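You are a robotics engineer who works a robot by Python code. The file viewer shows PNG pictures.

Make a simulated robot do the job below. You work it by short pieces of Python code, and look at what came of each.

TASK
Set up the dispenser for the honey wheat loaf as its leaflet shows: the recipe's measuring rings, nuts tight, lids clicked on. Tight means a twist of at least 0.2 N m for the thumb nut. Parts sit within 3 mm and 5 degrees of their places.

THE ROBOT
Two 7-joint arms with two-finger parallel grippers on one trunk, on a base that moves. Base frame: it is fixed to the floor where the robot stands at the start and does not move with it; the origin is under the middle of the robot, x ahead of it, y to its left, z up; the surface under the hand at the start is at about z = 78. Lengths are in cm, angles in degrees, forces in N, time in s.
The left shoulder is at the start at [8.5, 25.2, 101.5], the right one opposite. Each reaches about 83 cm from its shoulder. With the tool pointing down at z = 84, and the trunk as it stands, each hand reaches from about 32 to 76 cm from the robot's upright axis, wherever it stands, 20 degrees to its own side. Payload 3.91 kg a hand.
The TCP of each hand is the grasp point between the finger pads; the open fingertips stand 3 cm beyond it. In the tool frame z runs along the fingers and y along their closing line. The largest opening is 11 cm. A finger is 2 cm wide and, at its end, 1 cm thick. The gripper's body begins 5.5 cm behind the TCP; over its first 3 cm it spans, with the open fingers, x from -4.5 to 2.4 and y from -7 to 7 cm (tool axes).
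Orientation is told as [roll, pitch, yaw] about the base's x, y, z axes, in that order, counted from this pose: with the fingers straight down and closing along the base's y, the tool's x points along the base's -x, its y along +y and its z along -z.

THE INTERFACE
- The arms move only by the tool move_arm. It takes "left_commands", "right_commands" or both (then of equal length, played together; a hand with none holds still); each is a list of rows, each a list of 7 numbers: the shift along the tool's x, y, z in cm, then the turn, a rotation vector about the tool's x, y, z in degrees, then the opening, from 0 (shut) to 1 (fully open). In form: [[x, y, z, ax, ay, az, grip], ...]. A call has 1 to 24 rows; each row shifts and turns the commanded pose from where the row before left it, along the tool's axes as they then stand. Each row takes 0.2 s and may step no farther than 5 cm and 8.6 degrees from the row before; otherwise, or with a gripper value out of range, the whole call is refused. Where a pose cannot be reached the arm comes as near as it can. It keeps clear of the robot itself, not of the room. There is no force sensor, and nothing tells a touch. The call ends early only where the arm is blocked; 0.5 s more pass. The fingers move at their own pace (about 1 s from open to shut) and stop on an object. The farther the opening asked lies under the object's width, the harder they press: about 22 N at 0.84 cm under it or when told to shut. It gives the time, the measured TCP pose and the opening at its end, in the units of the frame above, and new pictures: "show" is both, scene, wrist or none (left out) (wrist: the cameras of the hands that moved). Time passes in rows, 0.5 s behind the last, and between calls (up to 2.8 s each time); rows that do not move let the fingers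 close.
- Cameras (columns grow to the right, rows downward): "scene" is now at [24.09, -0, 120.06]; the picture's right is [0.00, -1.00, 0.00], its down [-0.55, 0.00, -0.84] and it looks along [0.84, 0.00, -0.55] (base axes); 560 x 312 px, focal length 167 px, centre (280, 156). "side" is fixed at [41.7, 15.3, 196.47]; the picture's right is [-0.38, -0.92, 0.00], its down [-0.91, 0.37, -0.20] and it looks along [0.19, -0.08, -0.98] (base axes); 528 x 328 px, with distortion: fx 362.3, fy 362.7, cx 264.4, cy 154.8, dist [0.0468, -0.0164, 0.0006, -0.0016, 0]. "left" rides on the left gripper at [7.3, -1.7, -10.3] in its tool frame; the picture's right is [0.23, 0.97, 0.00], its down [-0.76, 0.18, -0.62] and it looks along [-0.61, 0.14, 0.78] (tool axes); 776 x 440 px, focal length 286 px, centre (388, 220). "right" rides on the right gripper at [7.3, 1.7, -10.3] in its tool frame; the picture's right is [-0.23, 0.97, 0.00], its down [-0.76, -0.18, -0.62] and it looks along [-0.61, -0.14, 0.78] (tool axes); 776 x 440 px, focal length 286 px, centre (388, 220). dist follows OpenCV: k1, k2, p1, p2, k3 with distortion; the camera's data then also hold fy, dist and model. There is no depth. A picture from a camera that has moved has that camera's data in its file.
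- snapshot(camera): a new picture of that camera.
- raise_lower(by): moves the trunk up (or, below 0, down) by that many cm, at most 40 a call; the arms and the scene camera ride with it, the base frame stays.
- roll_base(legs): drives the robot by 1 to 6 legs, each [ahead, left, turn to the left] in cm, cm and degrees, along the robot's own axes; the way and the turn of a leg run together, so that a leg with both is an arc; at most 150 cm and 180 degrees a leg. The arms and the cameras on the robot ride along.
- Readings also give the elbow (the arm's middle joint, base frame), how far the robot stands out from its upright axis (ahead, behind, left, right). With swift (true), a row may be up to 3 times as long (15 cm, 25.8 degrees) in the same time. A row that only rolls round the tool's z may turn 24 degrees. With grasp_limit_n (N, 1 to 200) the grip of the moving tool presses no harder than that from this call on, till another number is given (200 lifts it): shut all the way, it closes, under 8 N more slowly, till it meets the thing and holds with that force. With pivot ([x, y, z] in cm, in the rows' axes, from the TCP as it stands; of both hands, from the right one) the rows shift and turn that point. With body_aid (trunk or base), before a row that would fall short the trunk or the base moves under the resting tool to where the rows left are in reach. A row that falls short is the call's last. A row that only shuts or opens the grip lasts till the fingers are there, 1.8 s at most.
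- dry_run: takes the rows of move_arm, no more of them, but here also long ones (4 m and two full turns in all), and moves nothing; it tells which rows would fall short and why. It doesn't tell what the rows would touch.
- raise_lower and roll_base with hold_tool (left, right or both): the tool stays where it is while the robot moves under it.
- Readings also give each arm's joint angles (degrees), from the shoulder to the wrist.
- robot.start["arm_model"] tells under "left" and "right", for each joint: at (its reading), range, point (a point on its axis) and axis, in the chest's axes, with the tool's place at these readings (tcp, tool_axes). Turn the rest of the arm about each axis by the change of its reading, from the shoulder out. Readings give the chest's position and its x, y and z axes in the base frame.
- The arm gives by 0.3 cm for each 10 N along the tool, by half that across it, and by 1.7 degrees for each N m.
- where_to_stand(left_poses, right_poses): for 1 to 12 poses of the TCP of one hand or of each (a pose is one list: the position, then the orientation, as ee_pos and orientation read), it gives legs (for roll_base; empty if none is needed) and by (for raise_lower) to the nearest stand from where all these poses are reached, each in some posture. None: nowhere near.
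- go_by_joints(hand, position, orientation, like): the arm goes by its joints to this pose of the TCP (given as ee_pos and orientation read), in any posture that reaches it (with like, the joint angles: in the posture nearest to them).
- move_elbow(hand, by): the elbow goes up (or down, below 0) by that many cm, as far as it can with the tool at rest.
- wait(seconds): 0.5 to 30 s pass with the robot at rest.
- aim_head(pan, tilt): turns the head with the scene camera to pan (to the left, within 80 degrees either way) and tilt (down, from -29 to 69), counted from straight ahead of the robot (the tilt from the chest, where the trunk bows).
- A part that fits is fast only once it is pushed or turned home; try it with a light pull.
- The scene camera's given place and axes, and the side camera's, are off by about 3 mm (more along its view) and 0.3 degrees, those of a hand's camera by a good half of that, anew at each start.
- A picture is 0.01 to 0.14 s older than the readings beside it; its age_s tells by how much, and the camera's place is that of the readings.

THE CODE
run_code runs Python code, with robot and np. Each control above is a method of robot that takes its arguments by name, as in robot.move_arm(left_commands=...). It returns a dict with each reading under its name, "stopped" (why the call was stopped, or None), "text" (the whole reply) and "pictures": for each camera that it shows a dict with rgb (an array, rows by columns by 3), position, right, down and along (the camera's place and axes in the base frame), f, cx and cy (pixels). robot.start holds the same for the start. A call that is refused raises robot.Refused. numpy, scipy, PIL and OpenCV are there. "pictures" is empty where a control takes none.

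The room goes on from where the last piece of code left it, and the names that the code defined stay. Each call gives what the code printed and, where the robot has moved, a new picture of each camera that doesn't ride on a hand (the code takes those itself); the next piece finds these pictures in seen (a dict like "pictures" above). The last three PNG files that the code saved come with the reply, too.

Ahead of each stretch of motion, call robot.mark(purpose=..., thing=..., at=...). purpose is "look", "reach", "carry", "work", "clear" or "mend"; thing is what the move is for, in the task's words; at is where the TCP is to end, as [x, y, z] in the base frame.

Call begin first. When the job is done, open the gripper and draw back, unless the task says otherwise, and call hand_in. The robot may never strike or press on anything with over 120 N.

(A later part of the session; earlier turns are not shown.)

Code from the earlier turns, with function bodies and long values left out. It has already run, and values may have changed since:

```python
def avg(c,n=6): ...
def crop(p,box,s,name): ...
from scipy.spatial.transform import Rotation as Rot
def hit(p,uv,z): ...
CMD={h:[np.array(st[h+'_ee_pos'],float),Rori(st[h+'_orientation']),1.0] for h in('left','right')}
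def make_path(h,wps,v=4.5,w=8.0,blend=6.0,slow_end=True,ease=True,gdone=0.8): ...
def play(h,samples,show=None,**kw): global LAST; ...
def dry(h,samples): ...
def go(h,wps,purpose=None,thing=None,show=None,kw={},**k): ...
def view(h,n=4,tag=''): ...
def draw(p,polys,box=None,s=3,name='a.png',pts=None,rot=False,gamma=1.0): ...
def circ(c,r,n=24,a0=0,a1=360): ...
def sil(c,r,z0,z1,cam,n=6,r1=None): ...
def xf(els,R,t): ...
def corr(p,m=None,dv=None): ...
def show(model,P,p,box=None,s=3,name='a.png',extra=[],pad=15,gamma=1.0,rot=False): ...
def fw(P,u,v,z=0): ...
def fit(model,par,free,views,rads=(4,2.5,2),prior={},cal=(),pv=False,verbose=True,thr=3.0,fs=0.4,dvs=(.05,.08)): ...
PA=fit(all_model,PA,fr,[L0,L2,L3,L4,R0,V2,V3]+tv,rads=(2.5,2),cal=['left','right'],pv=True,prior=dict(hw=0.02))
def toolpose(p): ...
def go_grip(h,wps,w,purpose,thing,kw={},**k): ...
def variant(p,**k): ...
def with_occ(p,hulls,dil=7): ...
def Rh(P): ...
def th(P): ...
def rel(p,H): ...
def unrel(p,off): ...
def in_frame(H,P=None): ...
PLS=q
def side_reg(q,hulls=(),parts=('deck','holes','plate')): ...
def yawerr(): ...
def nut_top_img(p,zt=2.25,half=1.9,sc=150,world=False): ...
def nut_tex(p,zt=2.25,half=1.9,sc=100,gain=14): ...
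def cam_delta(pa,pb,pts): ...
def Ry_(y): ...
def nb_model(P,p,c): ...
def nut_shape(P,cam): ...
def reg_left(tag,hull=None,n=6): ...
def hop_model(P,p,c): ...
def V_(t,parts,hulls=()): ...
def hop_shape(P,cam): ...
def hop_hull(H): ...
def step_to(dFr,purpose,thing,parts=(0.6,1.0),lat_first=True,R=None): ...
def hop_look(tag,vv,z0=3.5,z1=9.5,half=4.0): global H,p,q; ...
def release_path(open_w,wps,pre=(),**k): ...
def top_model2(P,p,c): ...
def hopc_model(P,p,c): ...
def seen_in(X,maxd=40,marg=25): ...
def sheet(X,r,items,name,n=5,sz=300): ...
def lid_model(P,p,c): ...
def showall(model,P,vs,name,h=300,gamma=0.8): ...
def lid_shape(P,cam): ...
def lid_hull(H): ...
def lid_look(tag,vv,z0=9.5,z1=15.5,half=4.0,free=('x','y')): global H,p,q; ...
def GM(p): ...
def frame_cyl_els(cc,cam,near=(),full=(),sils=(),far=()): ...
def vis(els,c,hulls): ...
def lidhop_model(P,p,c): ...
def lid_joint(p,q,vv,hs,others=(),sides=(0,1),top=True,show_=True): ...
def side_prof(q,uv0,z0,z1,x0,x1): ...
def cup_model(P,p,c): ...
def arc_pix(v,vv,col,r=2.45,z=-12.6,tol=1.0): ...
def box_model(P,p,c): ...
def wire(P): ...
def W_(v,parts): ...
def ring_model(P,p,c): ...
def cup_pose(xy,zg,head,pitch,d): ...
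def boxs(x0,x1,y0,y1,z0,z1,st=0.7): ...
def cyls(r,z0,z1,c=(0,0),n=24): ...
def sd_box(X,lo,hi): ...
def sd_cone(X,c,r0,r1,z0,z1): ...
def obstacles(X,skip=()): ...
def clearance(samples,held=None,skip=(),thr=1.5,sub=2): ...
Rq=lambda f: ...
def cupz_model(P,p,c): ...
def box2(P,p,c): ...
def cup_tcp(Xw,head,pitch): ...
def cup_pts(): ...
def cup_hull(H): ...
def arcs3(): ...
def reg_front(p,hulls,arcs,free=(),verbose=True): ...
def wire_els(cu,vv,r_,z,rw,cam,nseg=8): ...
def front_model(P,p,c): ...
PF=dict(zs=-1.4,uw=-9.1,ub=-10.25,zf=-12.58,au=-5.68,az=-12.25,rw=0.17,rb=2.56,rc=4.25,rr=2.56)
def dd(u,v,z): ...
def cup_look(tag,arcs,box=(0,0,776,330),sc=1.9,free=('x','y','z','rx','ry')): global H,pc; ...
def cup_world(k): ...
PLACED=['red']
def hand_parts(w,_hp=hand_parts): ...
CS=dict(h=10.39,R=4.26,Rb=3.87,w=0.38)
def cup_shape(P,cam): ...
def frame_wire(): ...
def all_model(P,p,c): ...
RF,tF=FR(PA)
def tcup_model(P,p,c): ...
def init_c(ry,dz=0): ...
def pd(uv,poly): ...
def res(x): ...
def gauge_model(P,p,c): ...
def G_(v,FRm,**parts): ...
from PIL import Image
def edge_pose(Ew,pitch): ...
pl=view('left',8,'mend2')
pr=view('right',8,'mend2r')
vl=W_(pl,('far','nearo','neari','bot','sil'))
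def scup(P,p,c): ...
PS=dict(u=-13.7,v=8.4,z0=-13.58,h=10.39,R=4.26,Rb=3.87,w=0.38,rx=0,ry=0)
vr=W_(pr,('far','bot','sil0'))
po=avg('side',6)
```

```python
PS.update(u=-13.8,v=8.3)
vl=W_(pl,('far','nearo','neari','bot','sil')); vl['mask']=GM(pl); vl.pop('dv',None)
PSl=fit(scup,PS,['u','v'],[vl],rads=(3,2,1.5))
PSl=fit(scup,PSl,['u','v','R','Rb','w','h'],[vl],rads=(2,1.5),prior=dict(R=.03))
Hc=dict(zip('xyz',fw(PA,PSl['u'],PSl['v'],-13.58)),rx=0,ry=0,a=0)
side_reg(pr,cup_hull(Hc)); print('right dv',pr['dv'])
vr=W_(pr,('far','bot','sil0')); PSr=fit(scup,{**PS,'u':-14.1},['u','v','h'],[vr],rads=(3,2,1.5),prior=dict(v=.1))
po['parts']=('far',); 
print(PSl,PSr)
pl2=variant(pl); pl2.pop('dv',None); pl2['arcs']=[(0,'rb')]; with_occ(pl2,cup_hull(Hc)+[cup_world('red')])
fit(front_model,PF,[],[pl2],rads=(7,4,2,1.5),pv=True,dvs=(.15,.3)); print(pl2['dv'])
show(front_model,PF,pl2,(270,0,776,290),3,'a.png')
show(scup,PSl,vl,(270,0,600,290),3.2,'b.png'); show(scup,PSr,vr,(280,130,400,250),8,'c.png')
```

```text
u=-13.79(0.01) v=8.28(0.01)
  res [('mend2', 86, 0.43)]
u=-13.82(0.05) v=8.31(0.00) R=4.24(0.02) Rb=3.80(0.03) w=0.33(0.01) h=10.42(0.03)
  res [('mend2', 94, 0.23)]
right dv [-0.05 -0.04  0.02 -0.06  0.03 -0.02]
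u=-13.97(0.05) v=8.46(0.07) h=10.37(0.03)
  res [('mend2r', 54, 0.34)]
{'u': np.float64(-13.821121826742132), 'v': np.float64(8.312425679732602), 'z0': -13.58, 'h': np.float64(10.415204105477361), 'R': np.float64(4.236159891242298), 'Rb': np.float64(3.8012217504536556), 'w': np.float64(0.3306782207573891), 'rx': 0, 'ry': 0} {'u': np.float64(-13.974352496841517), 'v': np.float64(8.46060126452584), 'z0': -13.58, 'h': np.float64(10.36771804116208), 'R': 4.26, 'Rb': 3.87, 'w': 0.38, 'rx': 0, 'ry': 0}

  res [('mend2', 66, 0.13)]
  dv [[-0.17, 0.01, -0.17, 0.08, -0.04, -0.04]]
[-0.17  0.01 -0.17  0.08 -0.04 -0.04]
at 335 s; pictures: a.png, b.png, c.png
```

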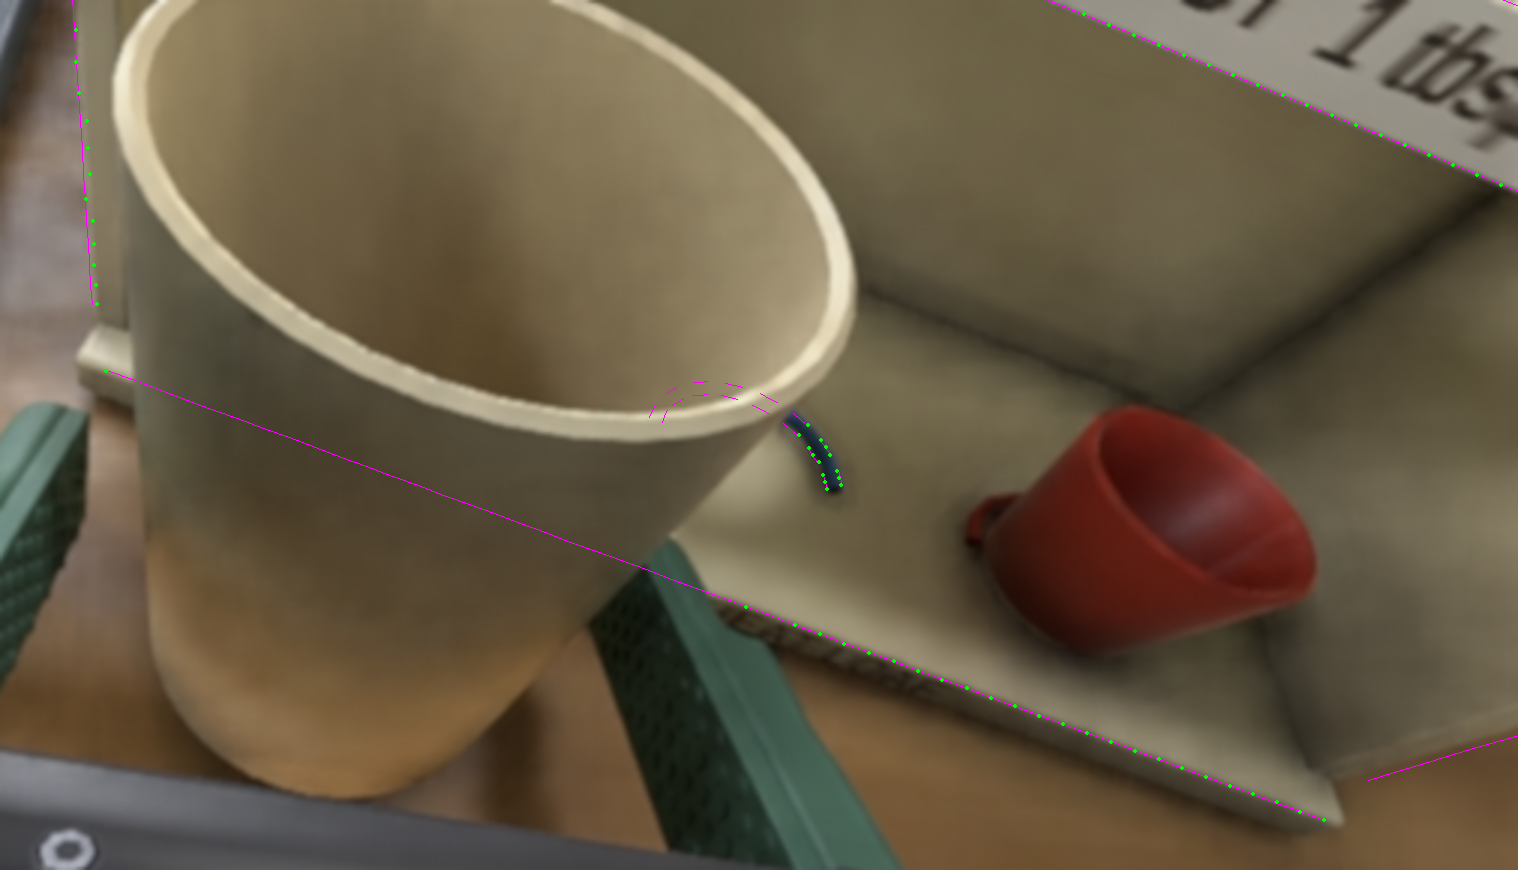

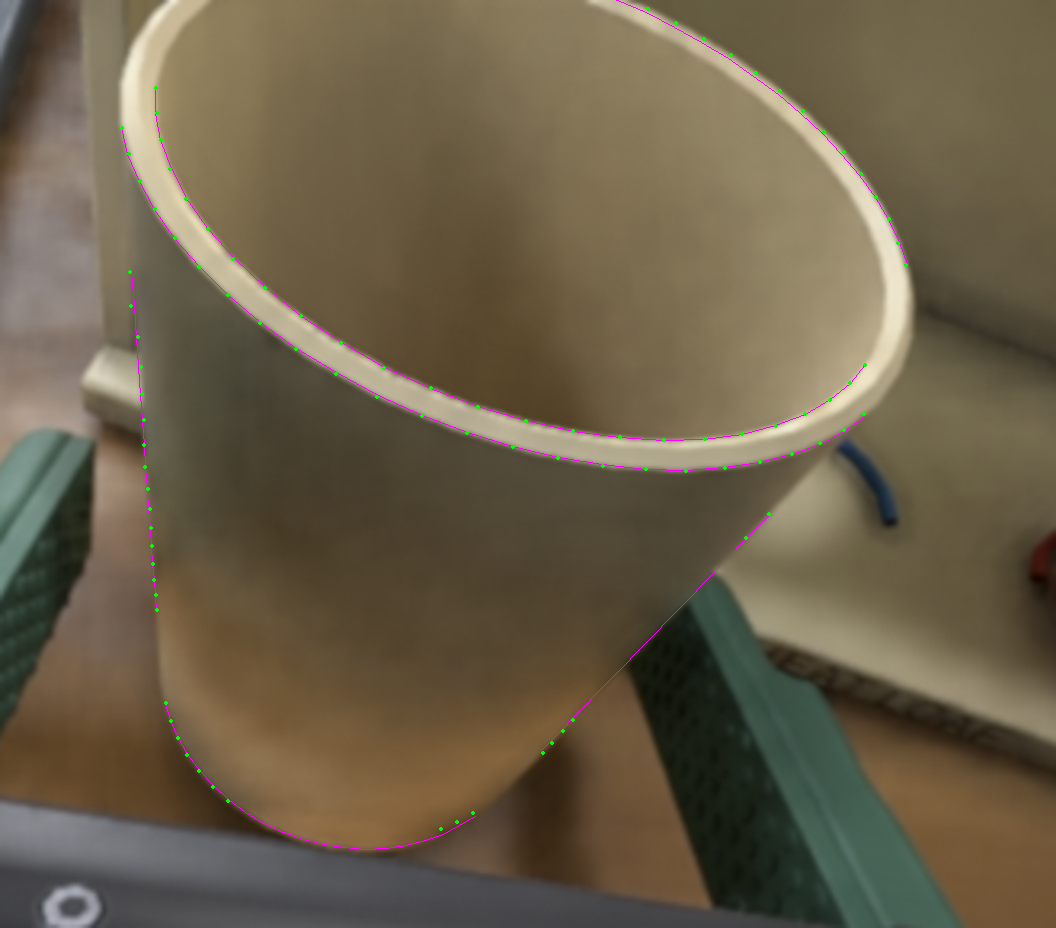

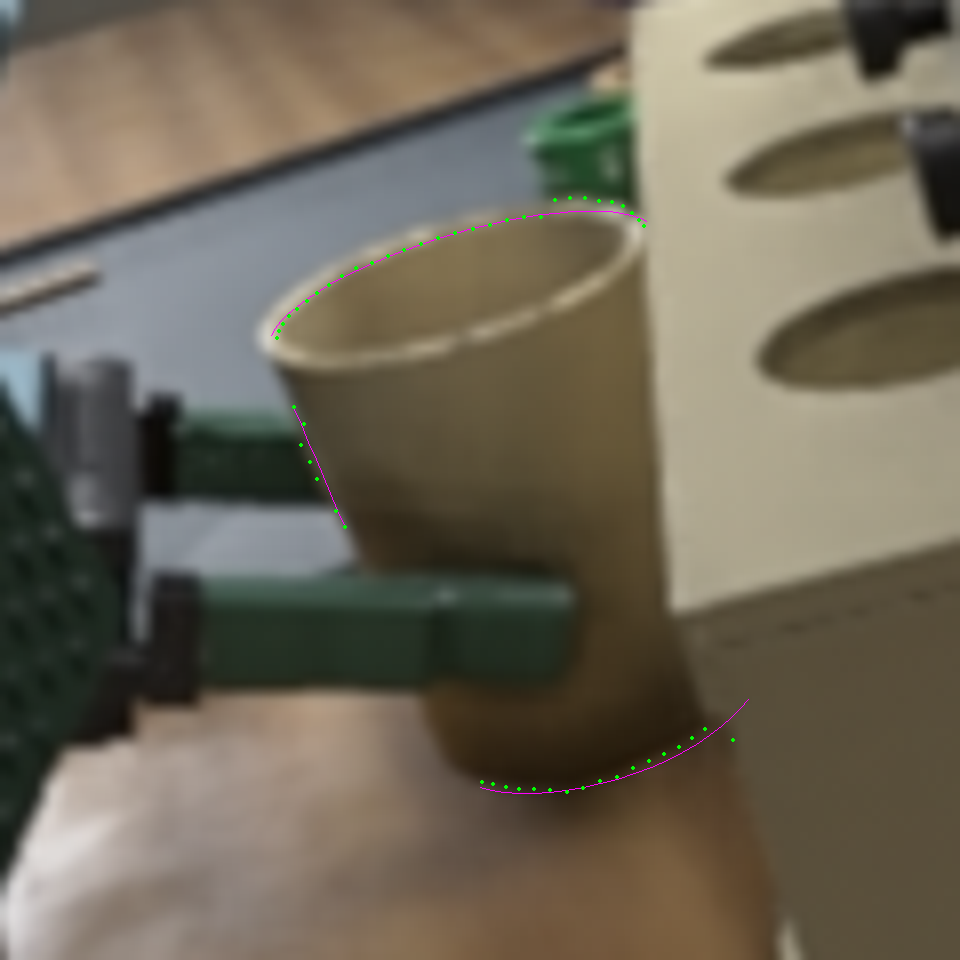

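```python
vl2=variant(vl,dv=pl2['dv'].copy())
PS2=fit(scup,{**PSl,'u':PSl['u']-0.17},['u','v','R','Rb','w','h'],[vl2],rads=(3,2,1.5),prior=dict(R=.1))
PS3=fit(scup,PS2,['u','v','R','Rb','w','h','rx','ry'],[vl2],rads=(2,1.5),prior=dict(R=.1))
Hc=dict(zip('xyz',fw(PA,PSl['u'],PSl['v'],-13.58)),rx=0,ry=0,a=0)
off=rel(vl,Hc); print('cup in tool',off[0])
Pt,Rtool=toolpose(vl); Pw=th(Hc)
# point of the axis level with the tool z axis
Rg=CMD['left'][1]; zt=Rtool[:,2]; hd=zt.copy(); hd[2]=0; hd/=np.linalg.norm(hd); lf=np.cross([0,0,1],hd)
d=Pw-Pt; ahead=d@hd; lat=d@lf; print('ahead',ahead,'left',lat,'TCP above table',Pt[2]-78)
sh=hd*(ahead-1.8*np.sin(np.radians(68)))+lf*lat; Pg=CMD['left'][0]+sh; print(sh,Pg)
go_grip('left',[(Pg,Rg,8.8/11)],7.2,'mend','cream cup',v=0.8)
pg=view('left',8,'regripCream'); pgr=view('right',8,'regripCreamR')
crop(pg,(200,0,776,330),2.6,'a.png')
```

```text
u=-13.93(0.05) v=8.49(0.00) R=4.25(0.02) Rb=3.80(0.04) w=0.33(0.01) h=10.51(0.03)
  res [('mend2', 93, 0.2)]
u=-13.88(0.05) v=8.47(0.01) R=4.23(0.02) Rb=3.85(0.03) w=0.33(0.01) h=10.54(0.03) rx=-0.10(0.07) ry=-0.42(0.10)
  res [('mend2', 92, 0.15)]
cup in tool [-3.62  0.28  4.83]
ahead 3.1509168756102044 left -0.2830099016367264 TCP above table 5.151342158658892
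[ 1.45 -0.41  0.  ] [49.9  -4.48 83.22]
t=337.1 left pos [49.88 -4.37 83.3 ] ori [-0.6, 68.2, 174.6] w 7.8 | err [-0.02  0.11  0.08] [ 0.21 -0.22 -0.34] | q [69.5, 41.3, -100.1, 123.8, -23.1, -106.2, -71.1] stopped None
at 337 s; pictures: scene, side, a.png
```

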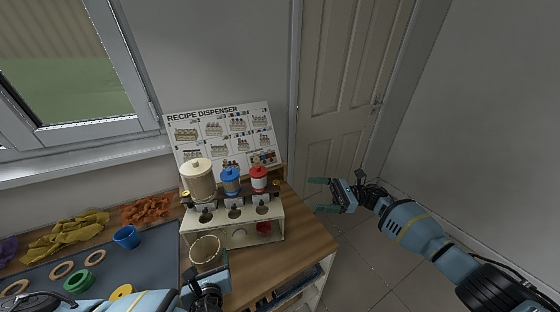

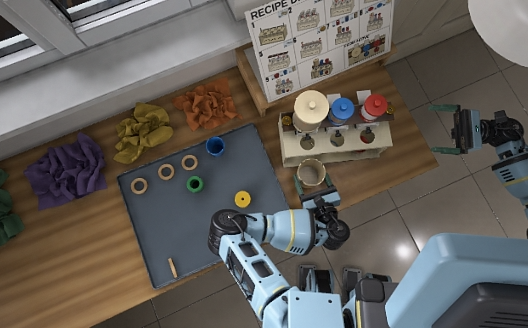

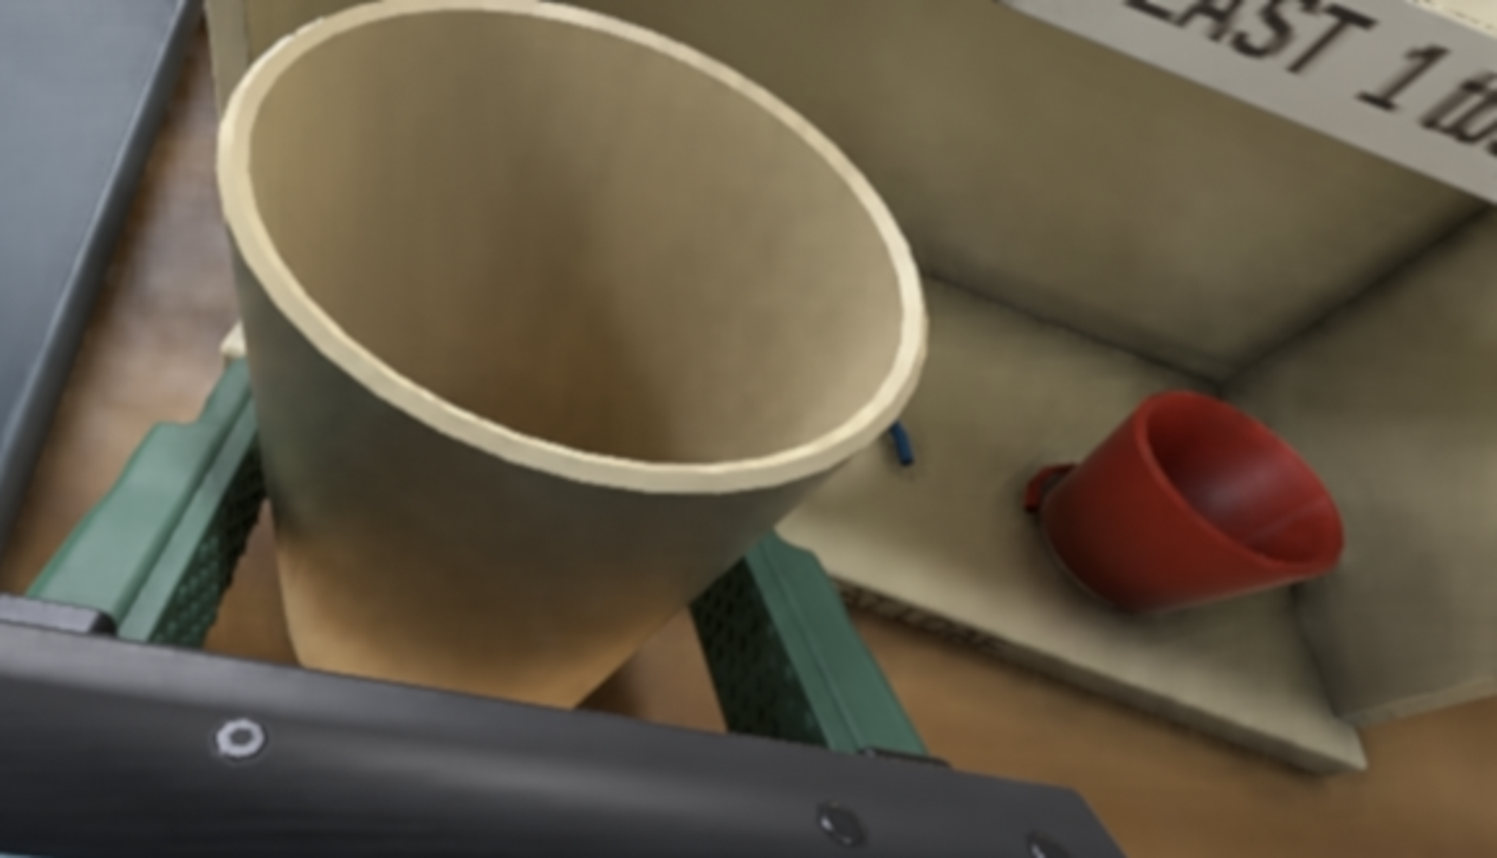

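```python
CS.update(h=10.52,R=4.24,Rb=3.83,w=0.33)
def look2(p,P0,arcs=[(0,'rb')],name='a.png',dv0=None,parts=('far','nearo','neari','sil'),box=(200,0,776,330),sc=2.6):
    Hc=dict(zip('xyz',fw(PA,P0['u'],P0['v'],P0['z0'])),rx=0,ry=0,a=0)
    q=variant(p); q.pop('dv',None)
    if dv0 is not None: q['dv']=np.array(dv0,float)
    q['arcs']=arcs; with_occ(q,cup_hull(Hc)+[cup_world(k) for k in PLACED])
    fit(front_model,PF,[],[q],rads=(4,2,1.5),pv=True,dvs=(.15,.2),verbose=False); p['dv']=q['dv'].copy()
    v=W_(p,parts); v['mask']=GM(p)
    P=fit(scup,{**P0,**CS},['u','v','z0','rx','ry'],[v],rads=(5,3,2,1.5),prior=dict(rx=2,ry=2))
    print('dv',p['dv'],'zerr',round(p['tcp'][2]-p['cmd'][0][2],2),'implied TCP-cmd',toolpose(p)[0]-p['cmd'][0])
    show(scup,P,v,box,sc,name,extra=[e[0] for e in front_model(PF,q,corr(q))]); return P
def Hof(P):
    R=RF@Rot.from_euler('xy',[P['rx'],P['ry']],degrees=True).as_matrix(); e=Rot.from_matrix(R).as_euler('xyz',degrees=True); t=fw(PA,P['u'],P['v'],P['z0'])
    return dict(x=t[0],y=t[1],z=t[2],rx=e[0],ry=e[1],a=e[2])
def Pof(H):
    t,e=in_frame(H); ax=RF.T@Rh(H)[:,2]; return dict(u=t[0],v=t[1],z0=t[2],rx=-np.degrees(np.arcsin(ax[1])),ry=np.degrees(np.arctan2(ax[0],ax[2])))
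PG0=look2(pg,{**PS3,'rx':0,'ry':0},dv0=[-.15,0,-.17,0,0,0]); OFF=rel(pg,Hof(PG0)); print(OFF)
print('table view implied',toolpose(vl2)[0]-vl2['cmd'][0])
```

```text
u=-13.92(0.02) v=8.46(0.02) z0=-13.56(0.01) rx=-0.12(0.09) ry=-0.30(0.07)
  res [('regripCream', 77, 0.22)]
dv [-0.11 -0.09 -0.03  0.26  0.01 -0.11] zerr 0.08 implied TCP-cmd [-0.11  0.21  0.04]
(array([-4.25,  0.02,  3.53]), array([[ 0.37,  0.07,  0.93],
       [ 0.19, -0.98, -0.  ],
       [ 0.91,  0.18, -0.37]]))
table view implied [-0.08  0.23  0.04]
at 337 s; pictures: a.png
```

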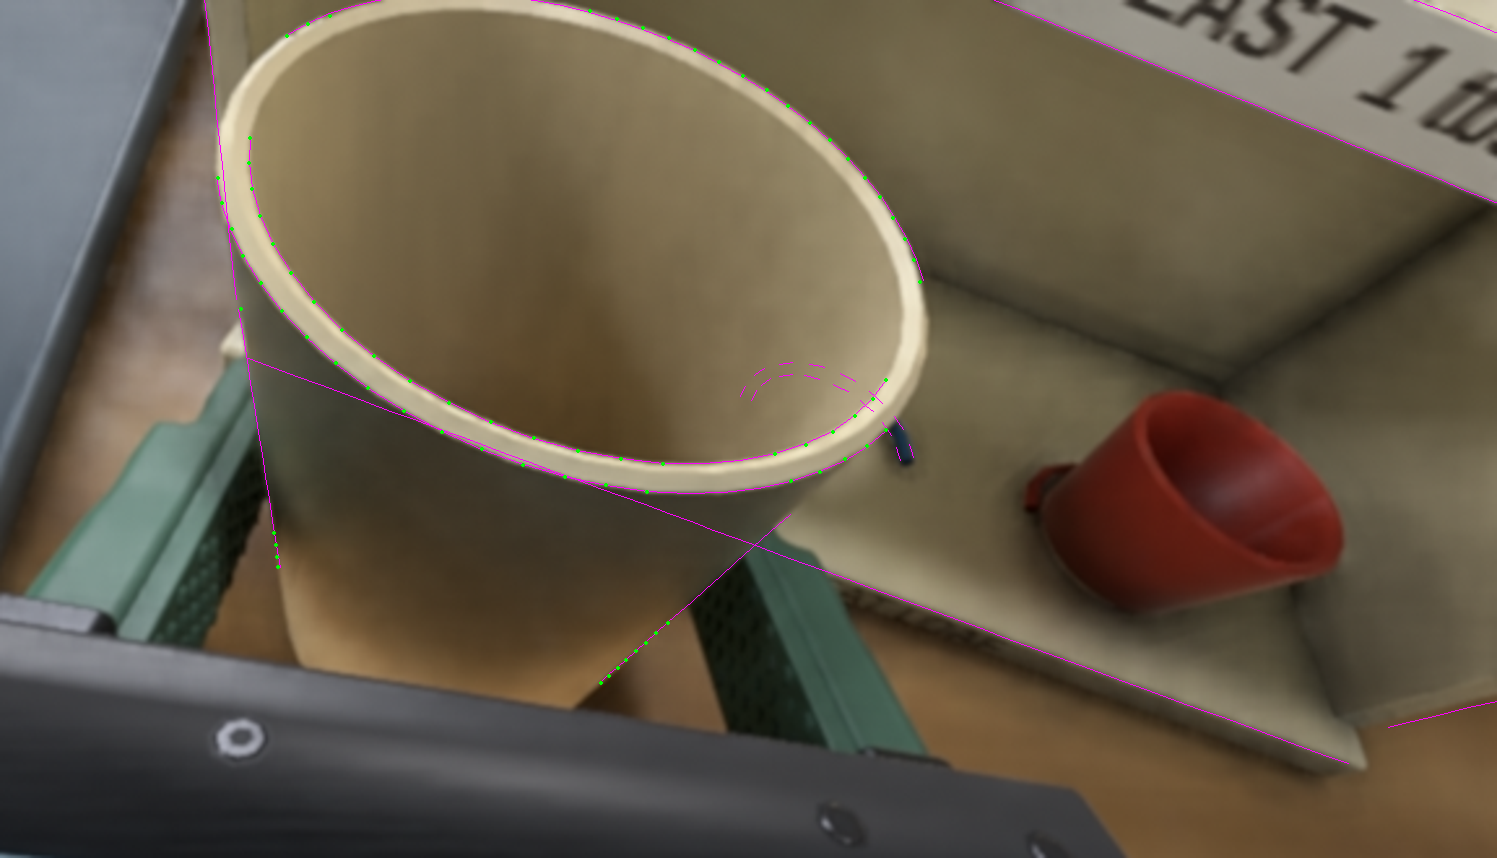

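```python
P1=CMD['left'][0].copy(); R1=CMD['left'][1]; g=CMD['left'][2]
s=[(P1+RF@np.array(d),R1,g) for d in ([-0.12,0.05,0.6],[-0.2,0.35,1.3],[-0.2,0.5,1.55])]
robot.mark(purpose='carry',thing='cream cup',at=s[-1][0].round(1).tolist()); play('left',s)
p1=view('left',8,'liftCream2'); p1r=view('right',8,'liftCream2R')
p1['dv']=np.array([-.1,0,-.1,0,0,0]); P0=Pof(unrel(p1,OFF)); print(P0)
PG1=look2(p1,P0,dv0=[-.1,0,-.1,0,0,0]); print(rel(p1,Hof(PG1))[0],OFF[0])
crop(p1r,(280,120,400,240),8,'b.png')
```

```text
t=338.0 left pos [49.78 -3.82 84.88] ori [-0.6, 68.2, 174.6] w 7.8 | err [-0.07  0.12  0.11] [ 0.21 -0.22 -0.34] | q [70.3, 42.6, -99.4, 126.9, -22.4, -107.3, -72.5] stopped None
{'u': np.float64(-14.1948513502192), 'v': np.float64(8.851090821310171), 'z0': np.float64(-12.09056596159543), 'rx': np.float64(-0.011758625855231918), 'ry': np.float64(-0.11254948806280377)}
u=-14.08(0.02) v=8.82(0.02) z0=-12.00(0.01) rx=-0.11(0.10) ry=-0.23(0.09)
  res [('liftCream2', 73, 0.25)]
dv [-0.05 -0.1  -0.12  0.08  0.09 -0.12] zerr 0.11 implied TCP-cmd [-0.1   0.06  0.05]
[-4.24  0.02  3.53] [-4.25  0.02  3.53]
at 338 s; pictures: scene, side, a.png, b.png
```

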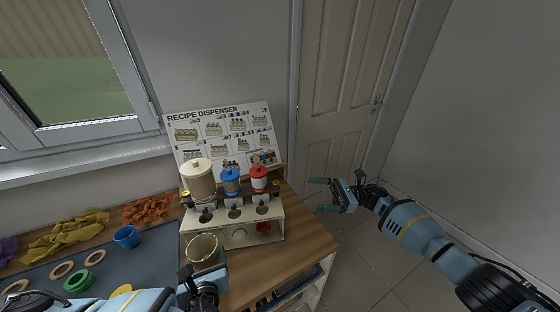

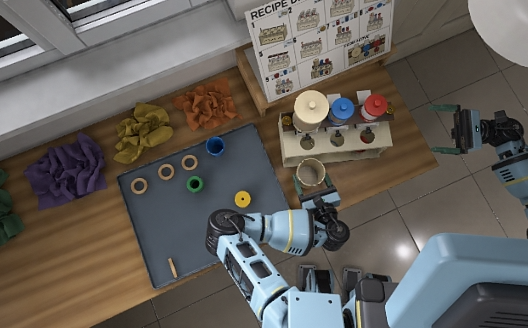

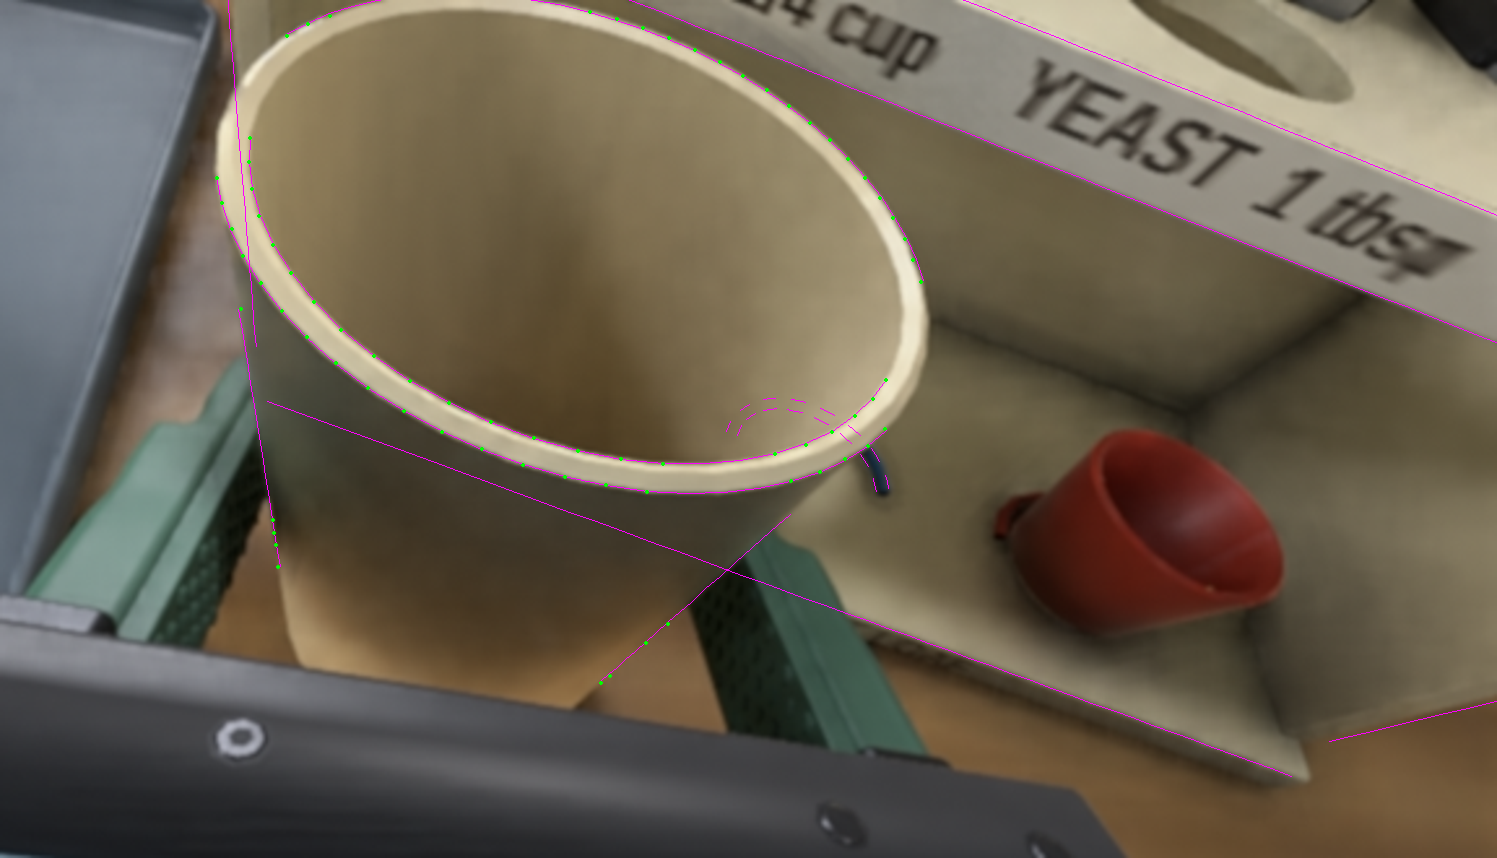

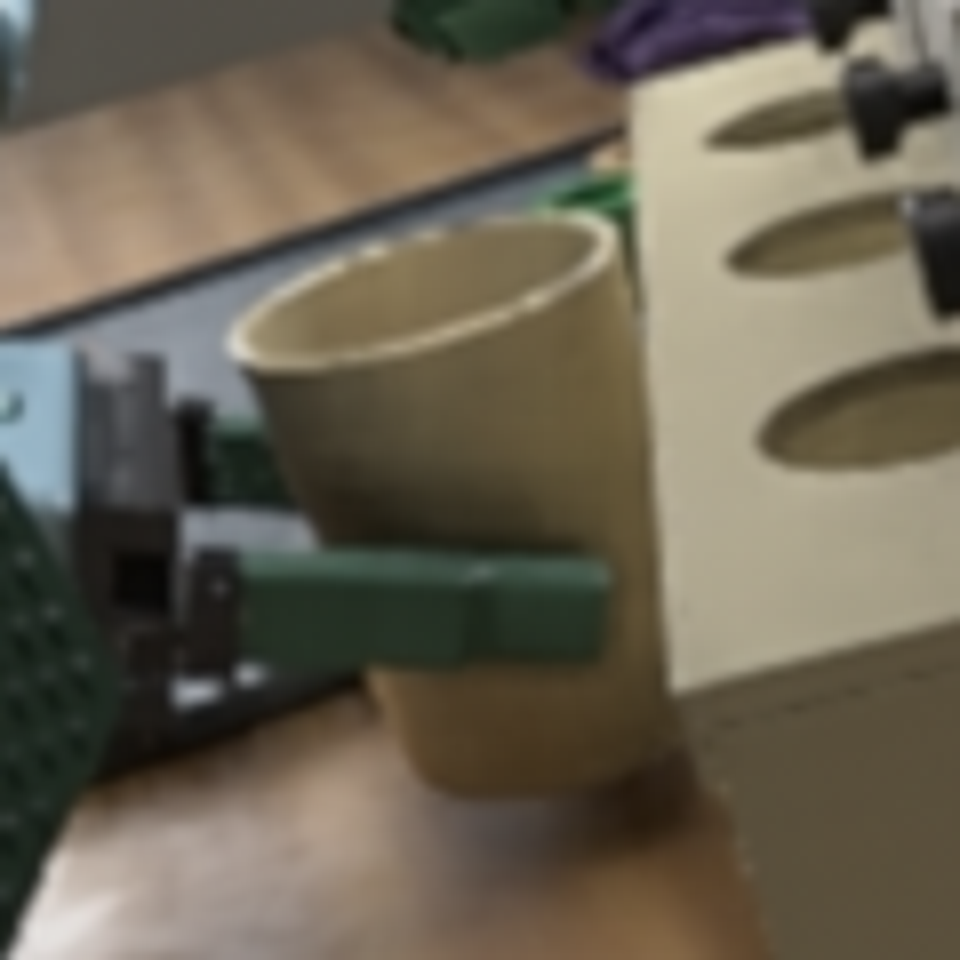

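```python
P1=CMD['left'][0].copy()
s=[(P1+RF@np.array(d),R1,g) for d in ([0.25,0.04,-0.12],[0.8,0.1,-0.12],[1.3,0.14,-0.12],[1.5,0.16,-0.12])]
robot.mark(purpose='carry',thing='cream cup',at=s[-1][0].round(1).tolist()); play('left',s)
p2=view('left',8,'inCream2')
crop(p2,(200,0,776,330),2.6,'a.png')
d=np.abs(p2['rgb'].astype(int)-p1['rgb'].astype(int)).sum(2); Image.fromarray(np.clip(d*2,0,255).astype(np.uint8)).crop((200,0,776,330)).resize((1152,660)).save('b.png')
```

```text
t=339.1 left pos [51.2  -4.   84.63] ori [-0.7, 68.2, 174.5] w 7.8 | err [-0.13  0.21 -0.02] [ 0.24 -0.22 -0.35] | q [71.0, 43.2, -98.4, 125.1, -21.2, -104.8, -72.5] stopped None
at 339 s; pictures: scene, side, a.png, b.png
```

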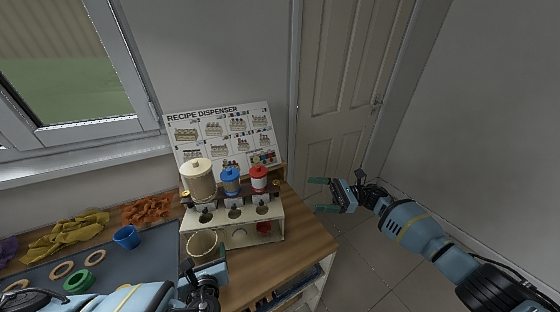

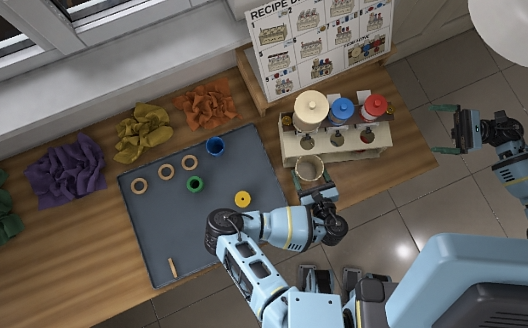

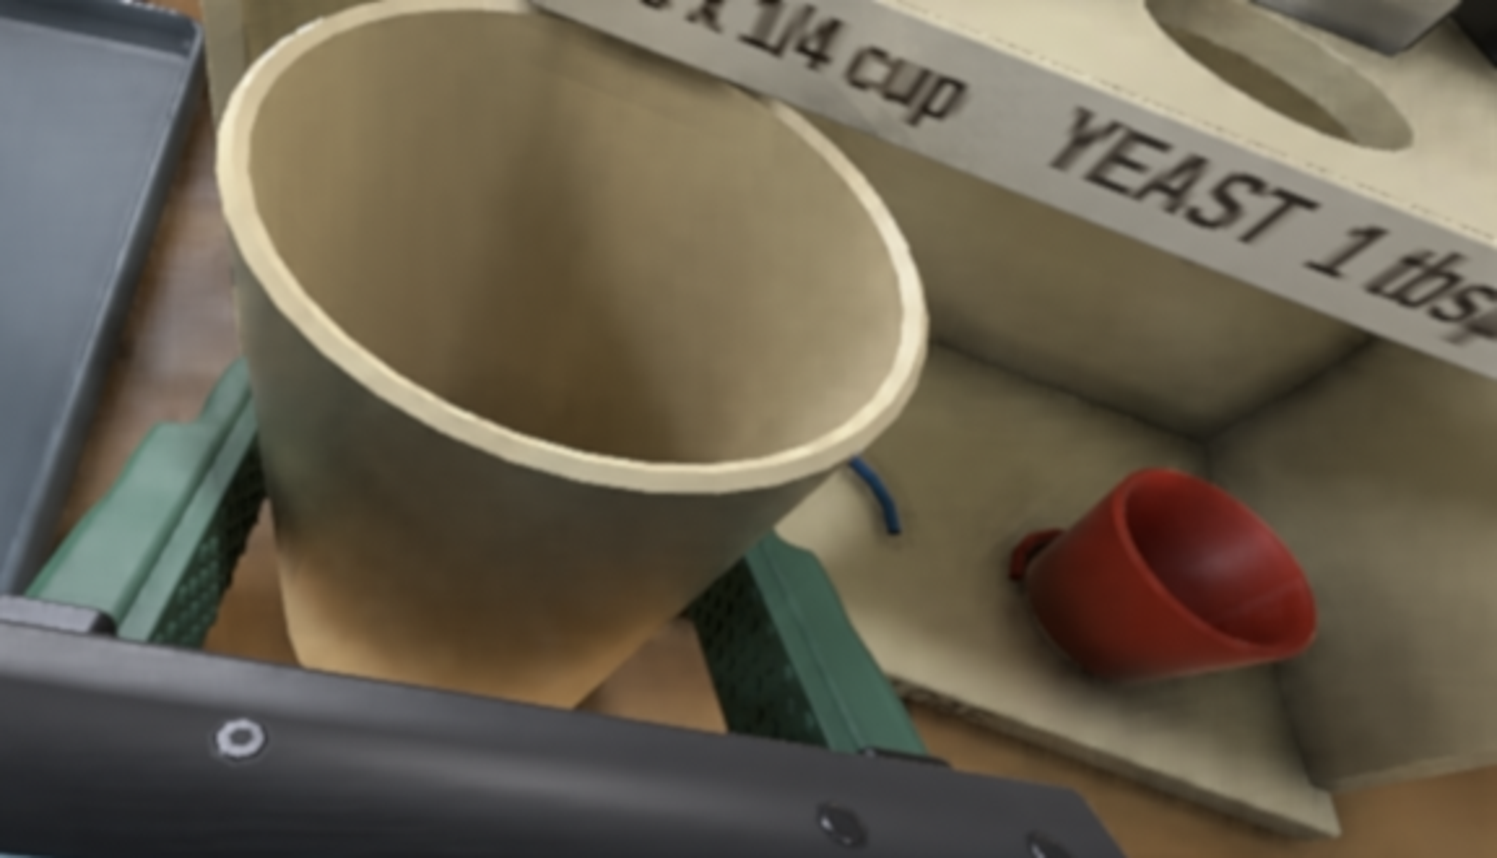

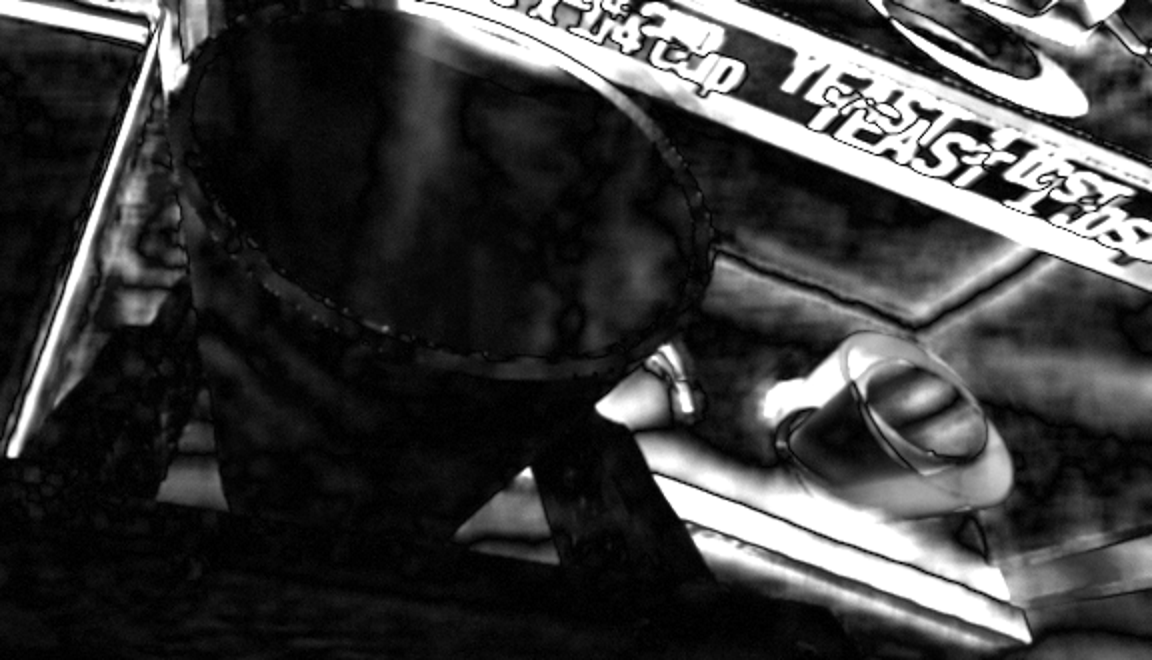

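```python
p2['dv']=np.array([-.05,0,-.05,0,0,0]); P0=Pof(unrel(p2,OFF)); print(P0)
PG2=look2(p2,P0,dv0=[-.05,0,-.05,0,0,0],parts=('nearo','neari','sil')); print(rel(p2,Hof(PG2))[0],OFF[0]); print(Pof(unrel(p2,OFF)))
Q=Pof(unrel(p2,OFF)); dF=np.array([-5.85-Q['u'],9.0-Q['v'],0]); print(dF)
Pn=CMD['left'][0]+RF@dF
s=make_path('left',[(Pn,R1,g)],v=1.6); dry('left',s)
clearance(s,held=dict(w=7.8,pts=cup_pts()),skip=('creamcup',),thr=1.5)
clearance([(Pn+[0,0,-.3],R1,8.6/11)],skip=('creamcup',),thr=1.5)
```

```text
{'u': np.float64(-12.708428529173665), 'v': np.float64(9.007130317533877), 'z0': np.float64(-12.206762441917675), 'rx': np.float64(-0.029075679440189534), 'ry': np.float64(-0.08751726974523809)}
u=-12.74(0.03) v=9.05(0.02) z0=-12.10(0.02) rx=0.02(0.10) ry=-0.01(0.19)
  res [('inCream2', 53, 0.16)]
dv [-0.04 -0.03 -0.16  0.17 -0.06 -0.15] zerr -0.02 implied TCP-cmd [-0.2   0.14  0.09]
[-4.28  0.01  3.51] [-4.25  0.02  3.53]
{'u': np.float64(-12.702298501969638), 'v': np.float64(9.042737666823381), 'z0': np.float64(-12.082195966987015), 'rx': np.float64(-0.010083057922553403), 'ry': np.float64(-0.22100477557219705)}
[ 6.85 -0.04  0.  ]
6 rows; every row is in reach
[((0.18, 0), ('cup', 'base')), ((0.24, 4), ('cup', 'deck')), ((0.98, 4), ('finger', 'wall')), ((1.38, 5), ('cup', 'table'))]
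[((0.54, 0), ('finger', 'wall'))]
at 339 s; pictures: scene, side, a.png
```

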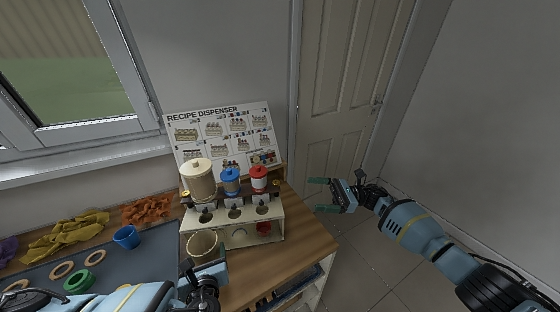

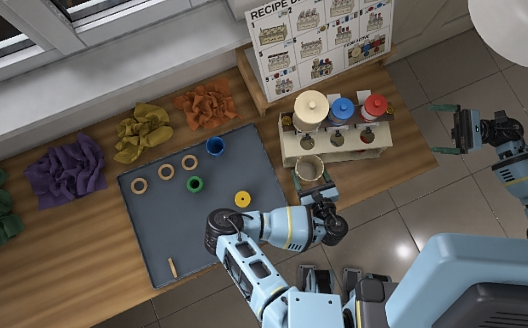

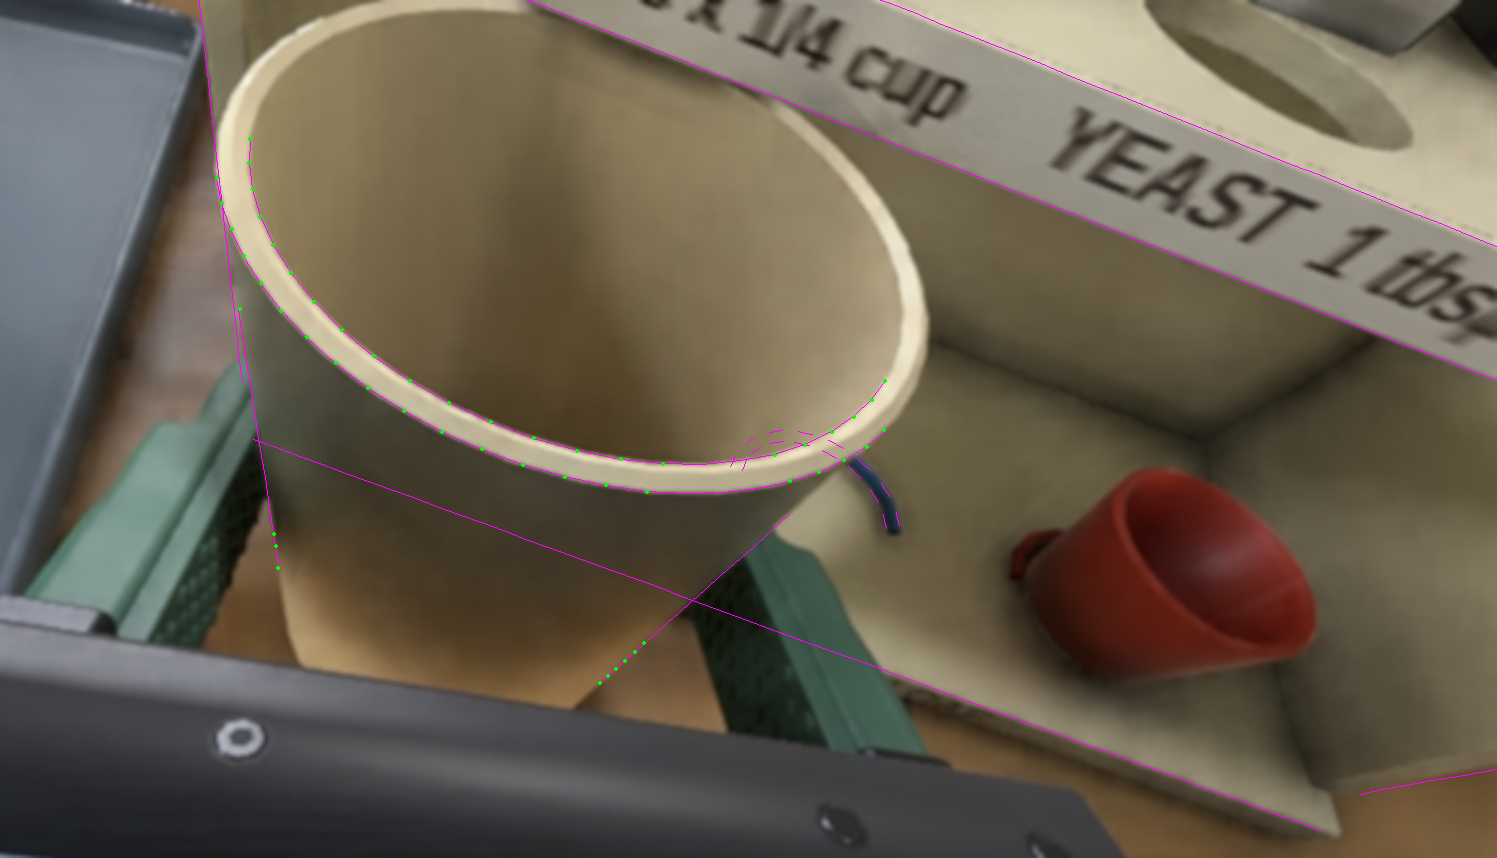

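```python
dF=np.array([-5.95-Q['u'],9.0-Q['v'],0]); Pn=CMD['left'][0]+RF@dF
go('left',[(Pn,R1,g)],'carry','cream cup',v=1.3)
p3=view('left',8,'inCream3')
p3['dv']=np.array([-.05,0,-.05,0,0,0]); P0=Pof(unrel(p3,OFF)); print(P0)
crop(p3,(0,0,776,440),2,'a.png')
d=np.abs(p3['rgb'].astype(int)-p1['rgb'].astype(int)).sum(2); Image.fromarray(np.clip(d*2,0,255).astype(np.uint8)).crop((200,0,776,330)).resize((1152,660)).save('b.png')
```

```text
t=341.0 left pos [57.78 -6.03 84.75] ori [-0.5, 68.2, 174.6] w 7.8 | err [-0.03  0.09  0.1 ] [ 0.17 -0.22 -0.44] | q [75.7, 42.7, -95.2, 115.8, -15.1, -94.8, -73.1] stopped None
{'u': np.float64(-5.780842384219713), 'v': np.float64(8.926575141764921), 'z0': np.float64(-12.125956308627934), 'rx': np.float64(-0.09510525300365345), 'ry': np.float64(-0.09323497142585757)}
at 341 s; pictures: scene, side, a.png, b.png
```

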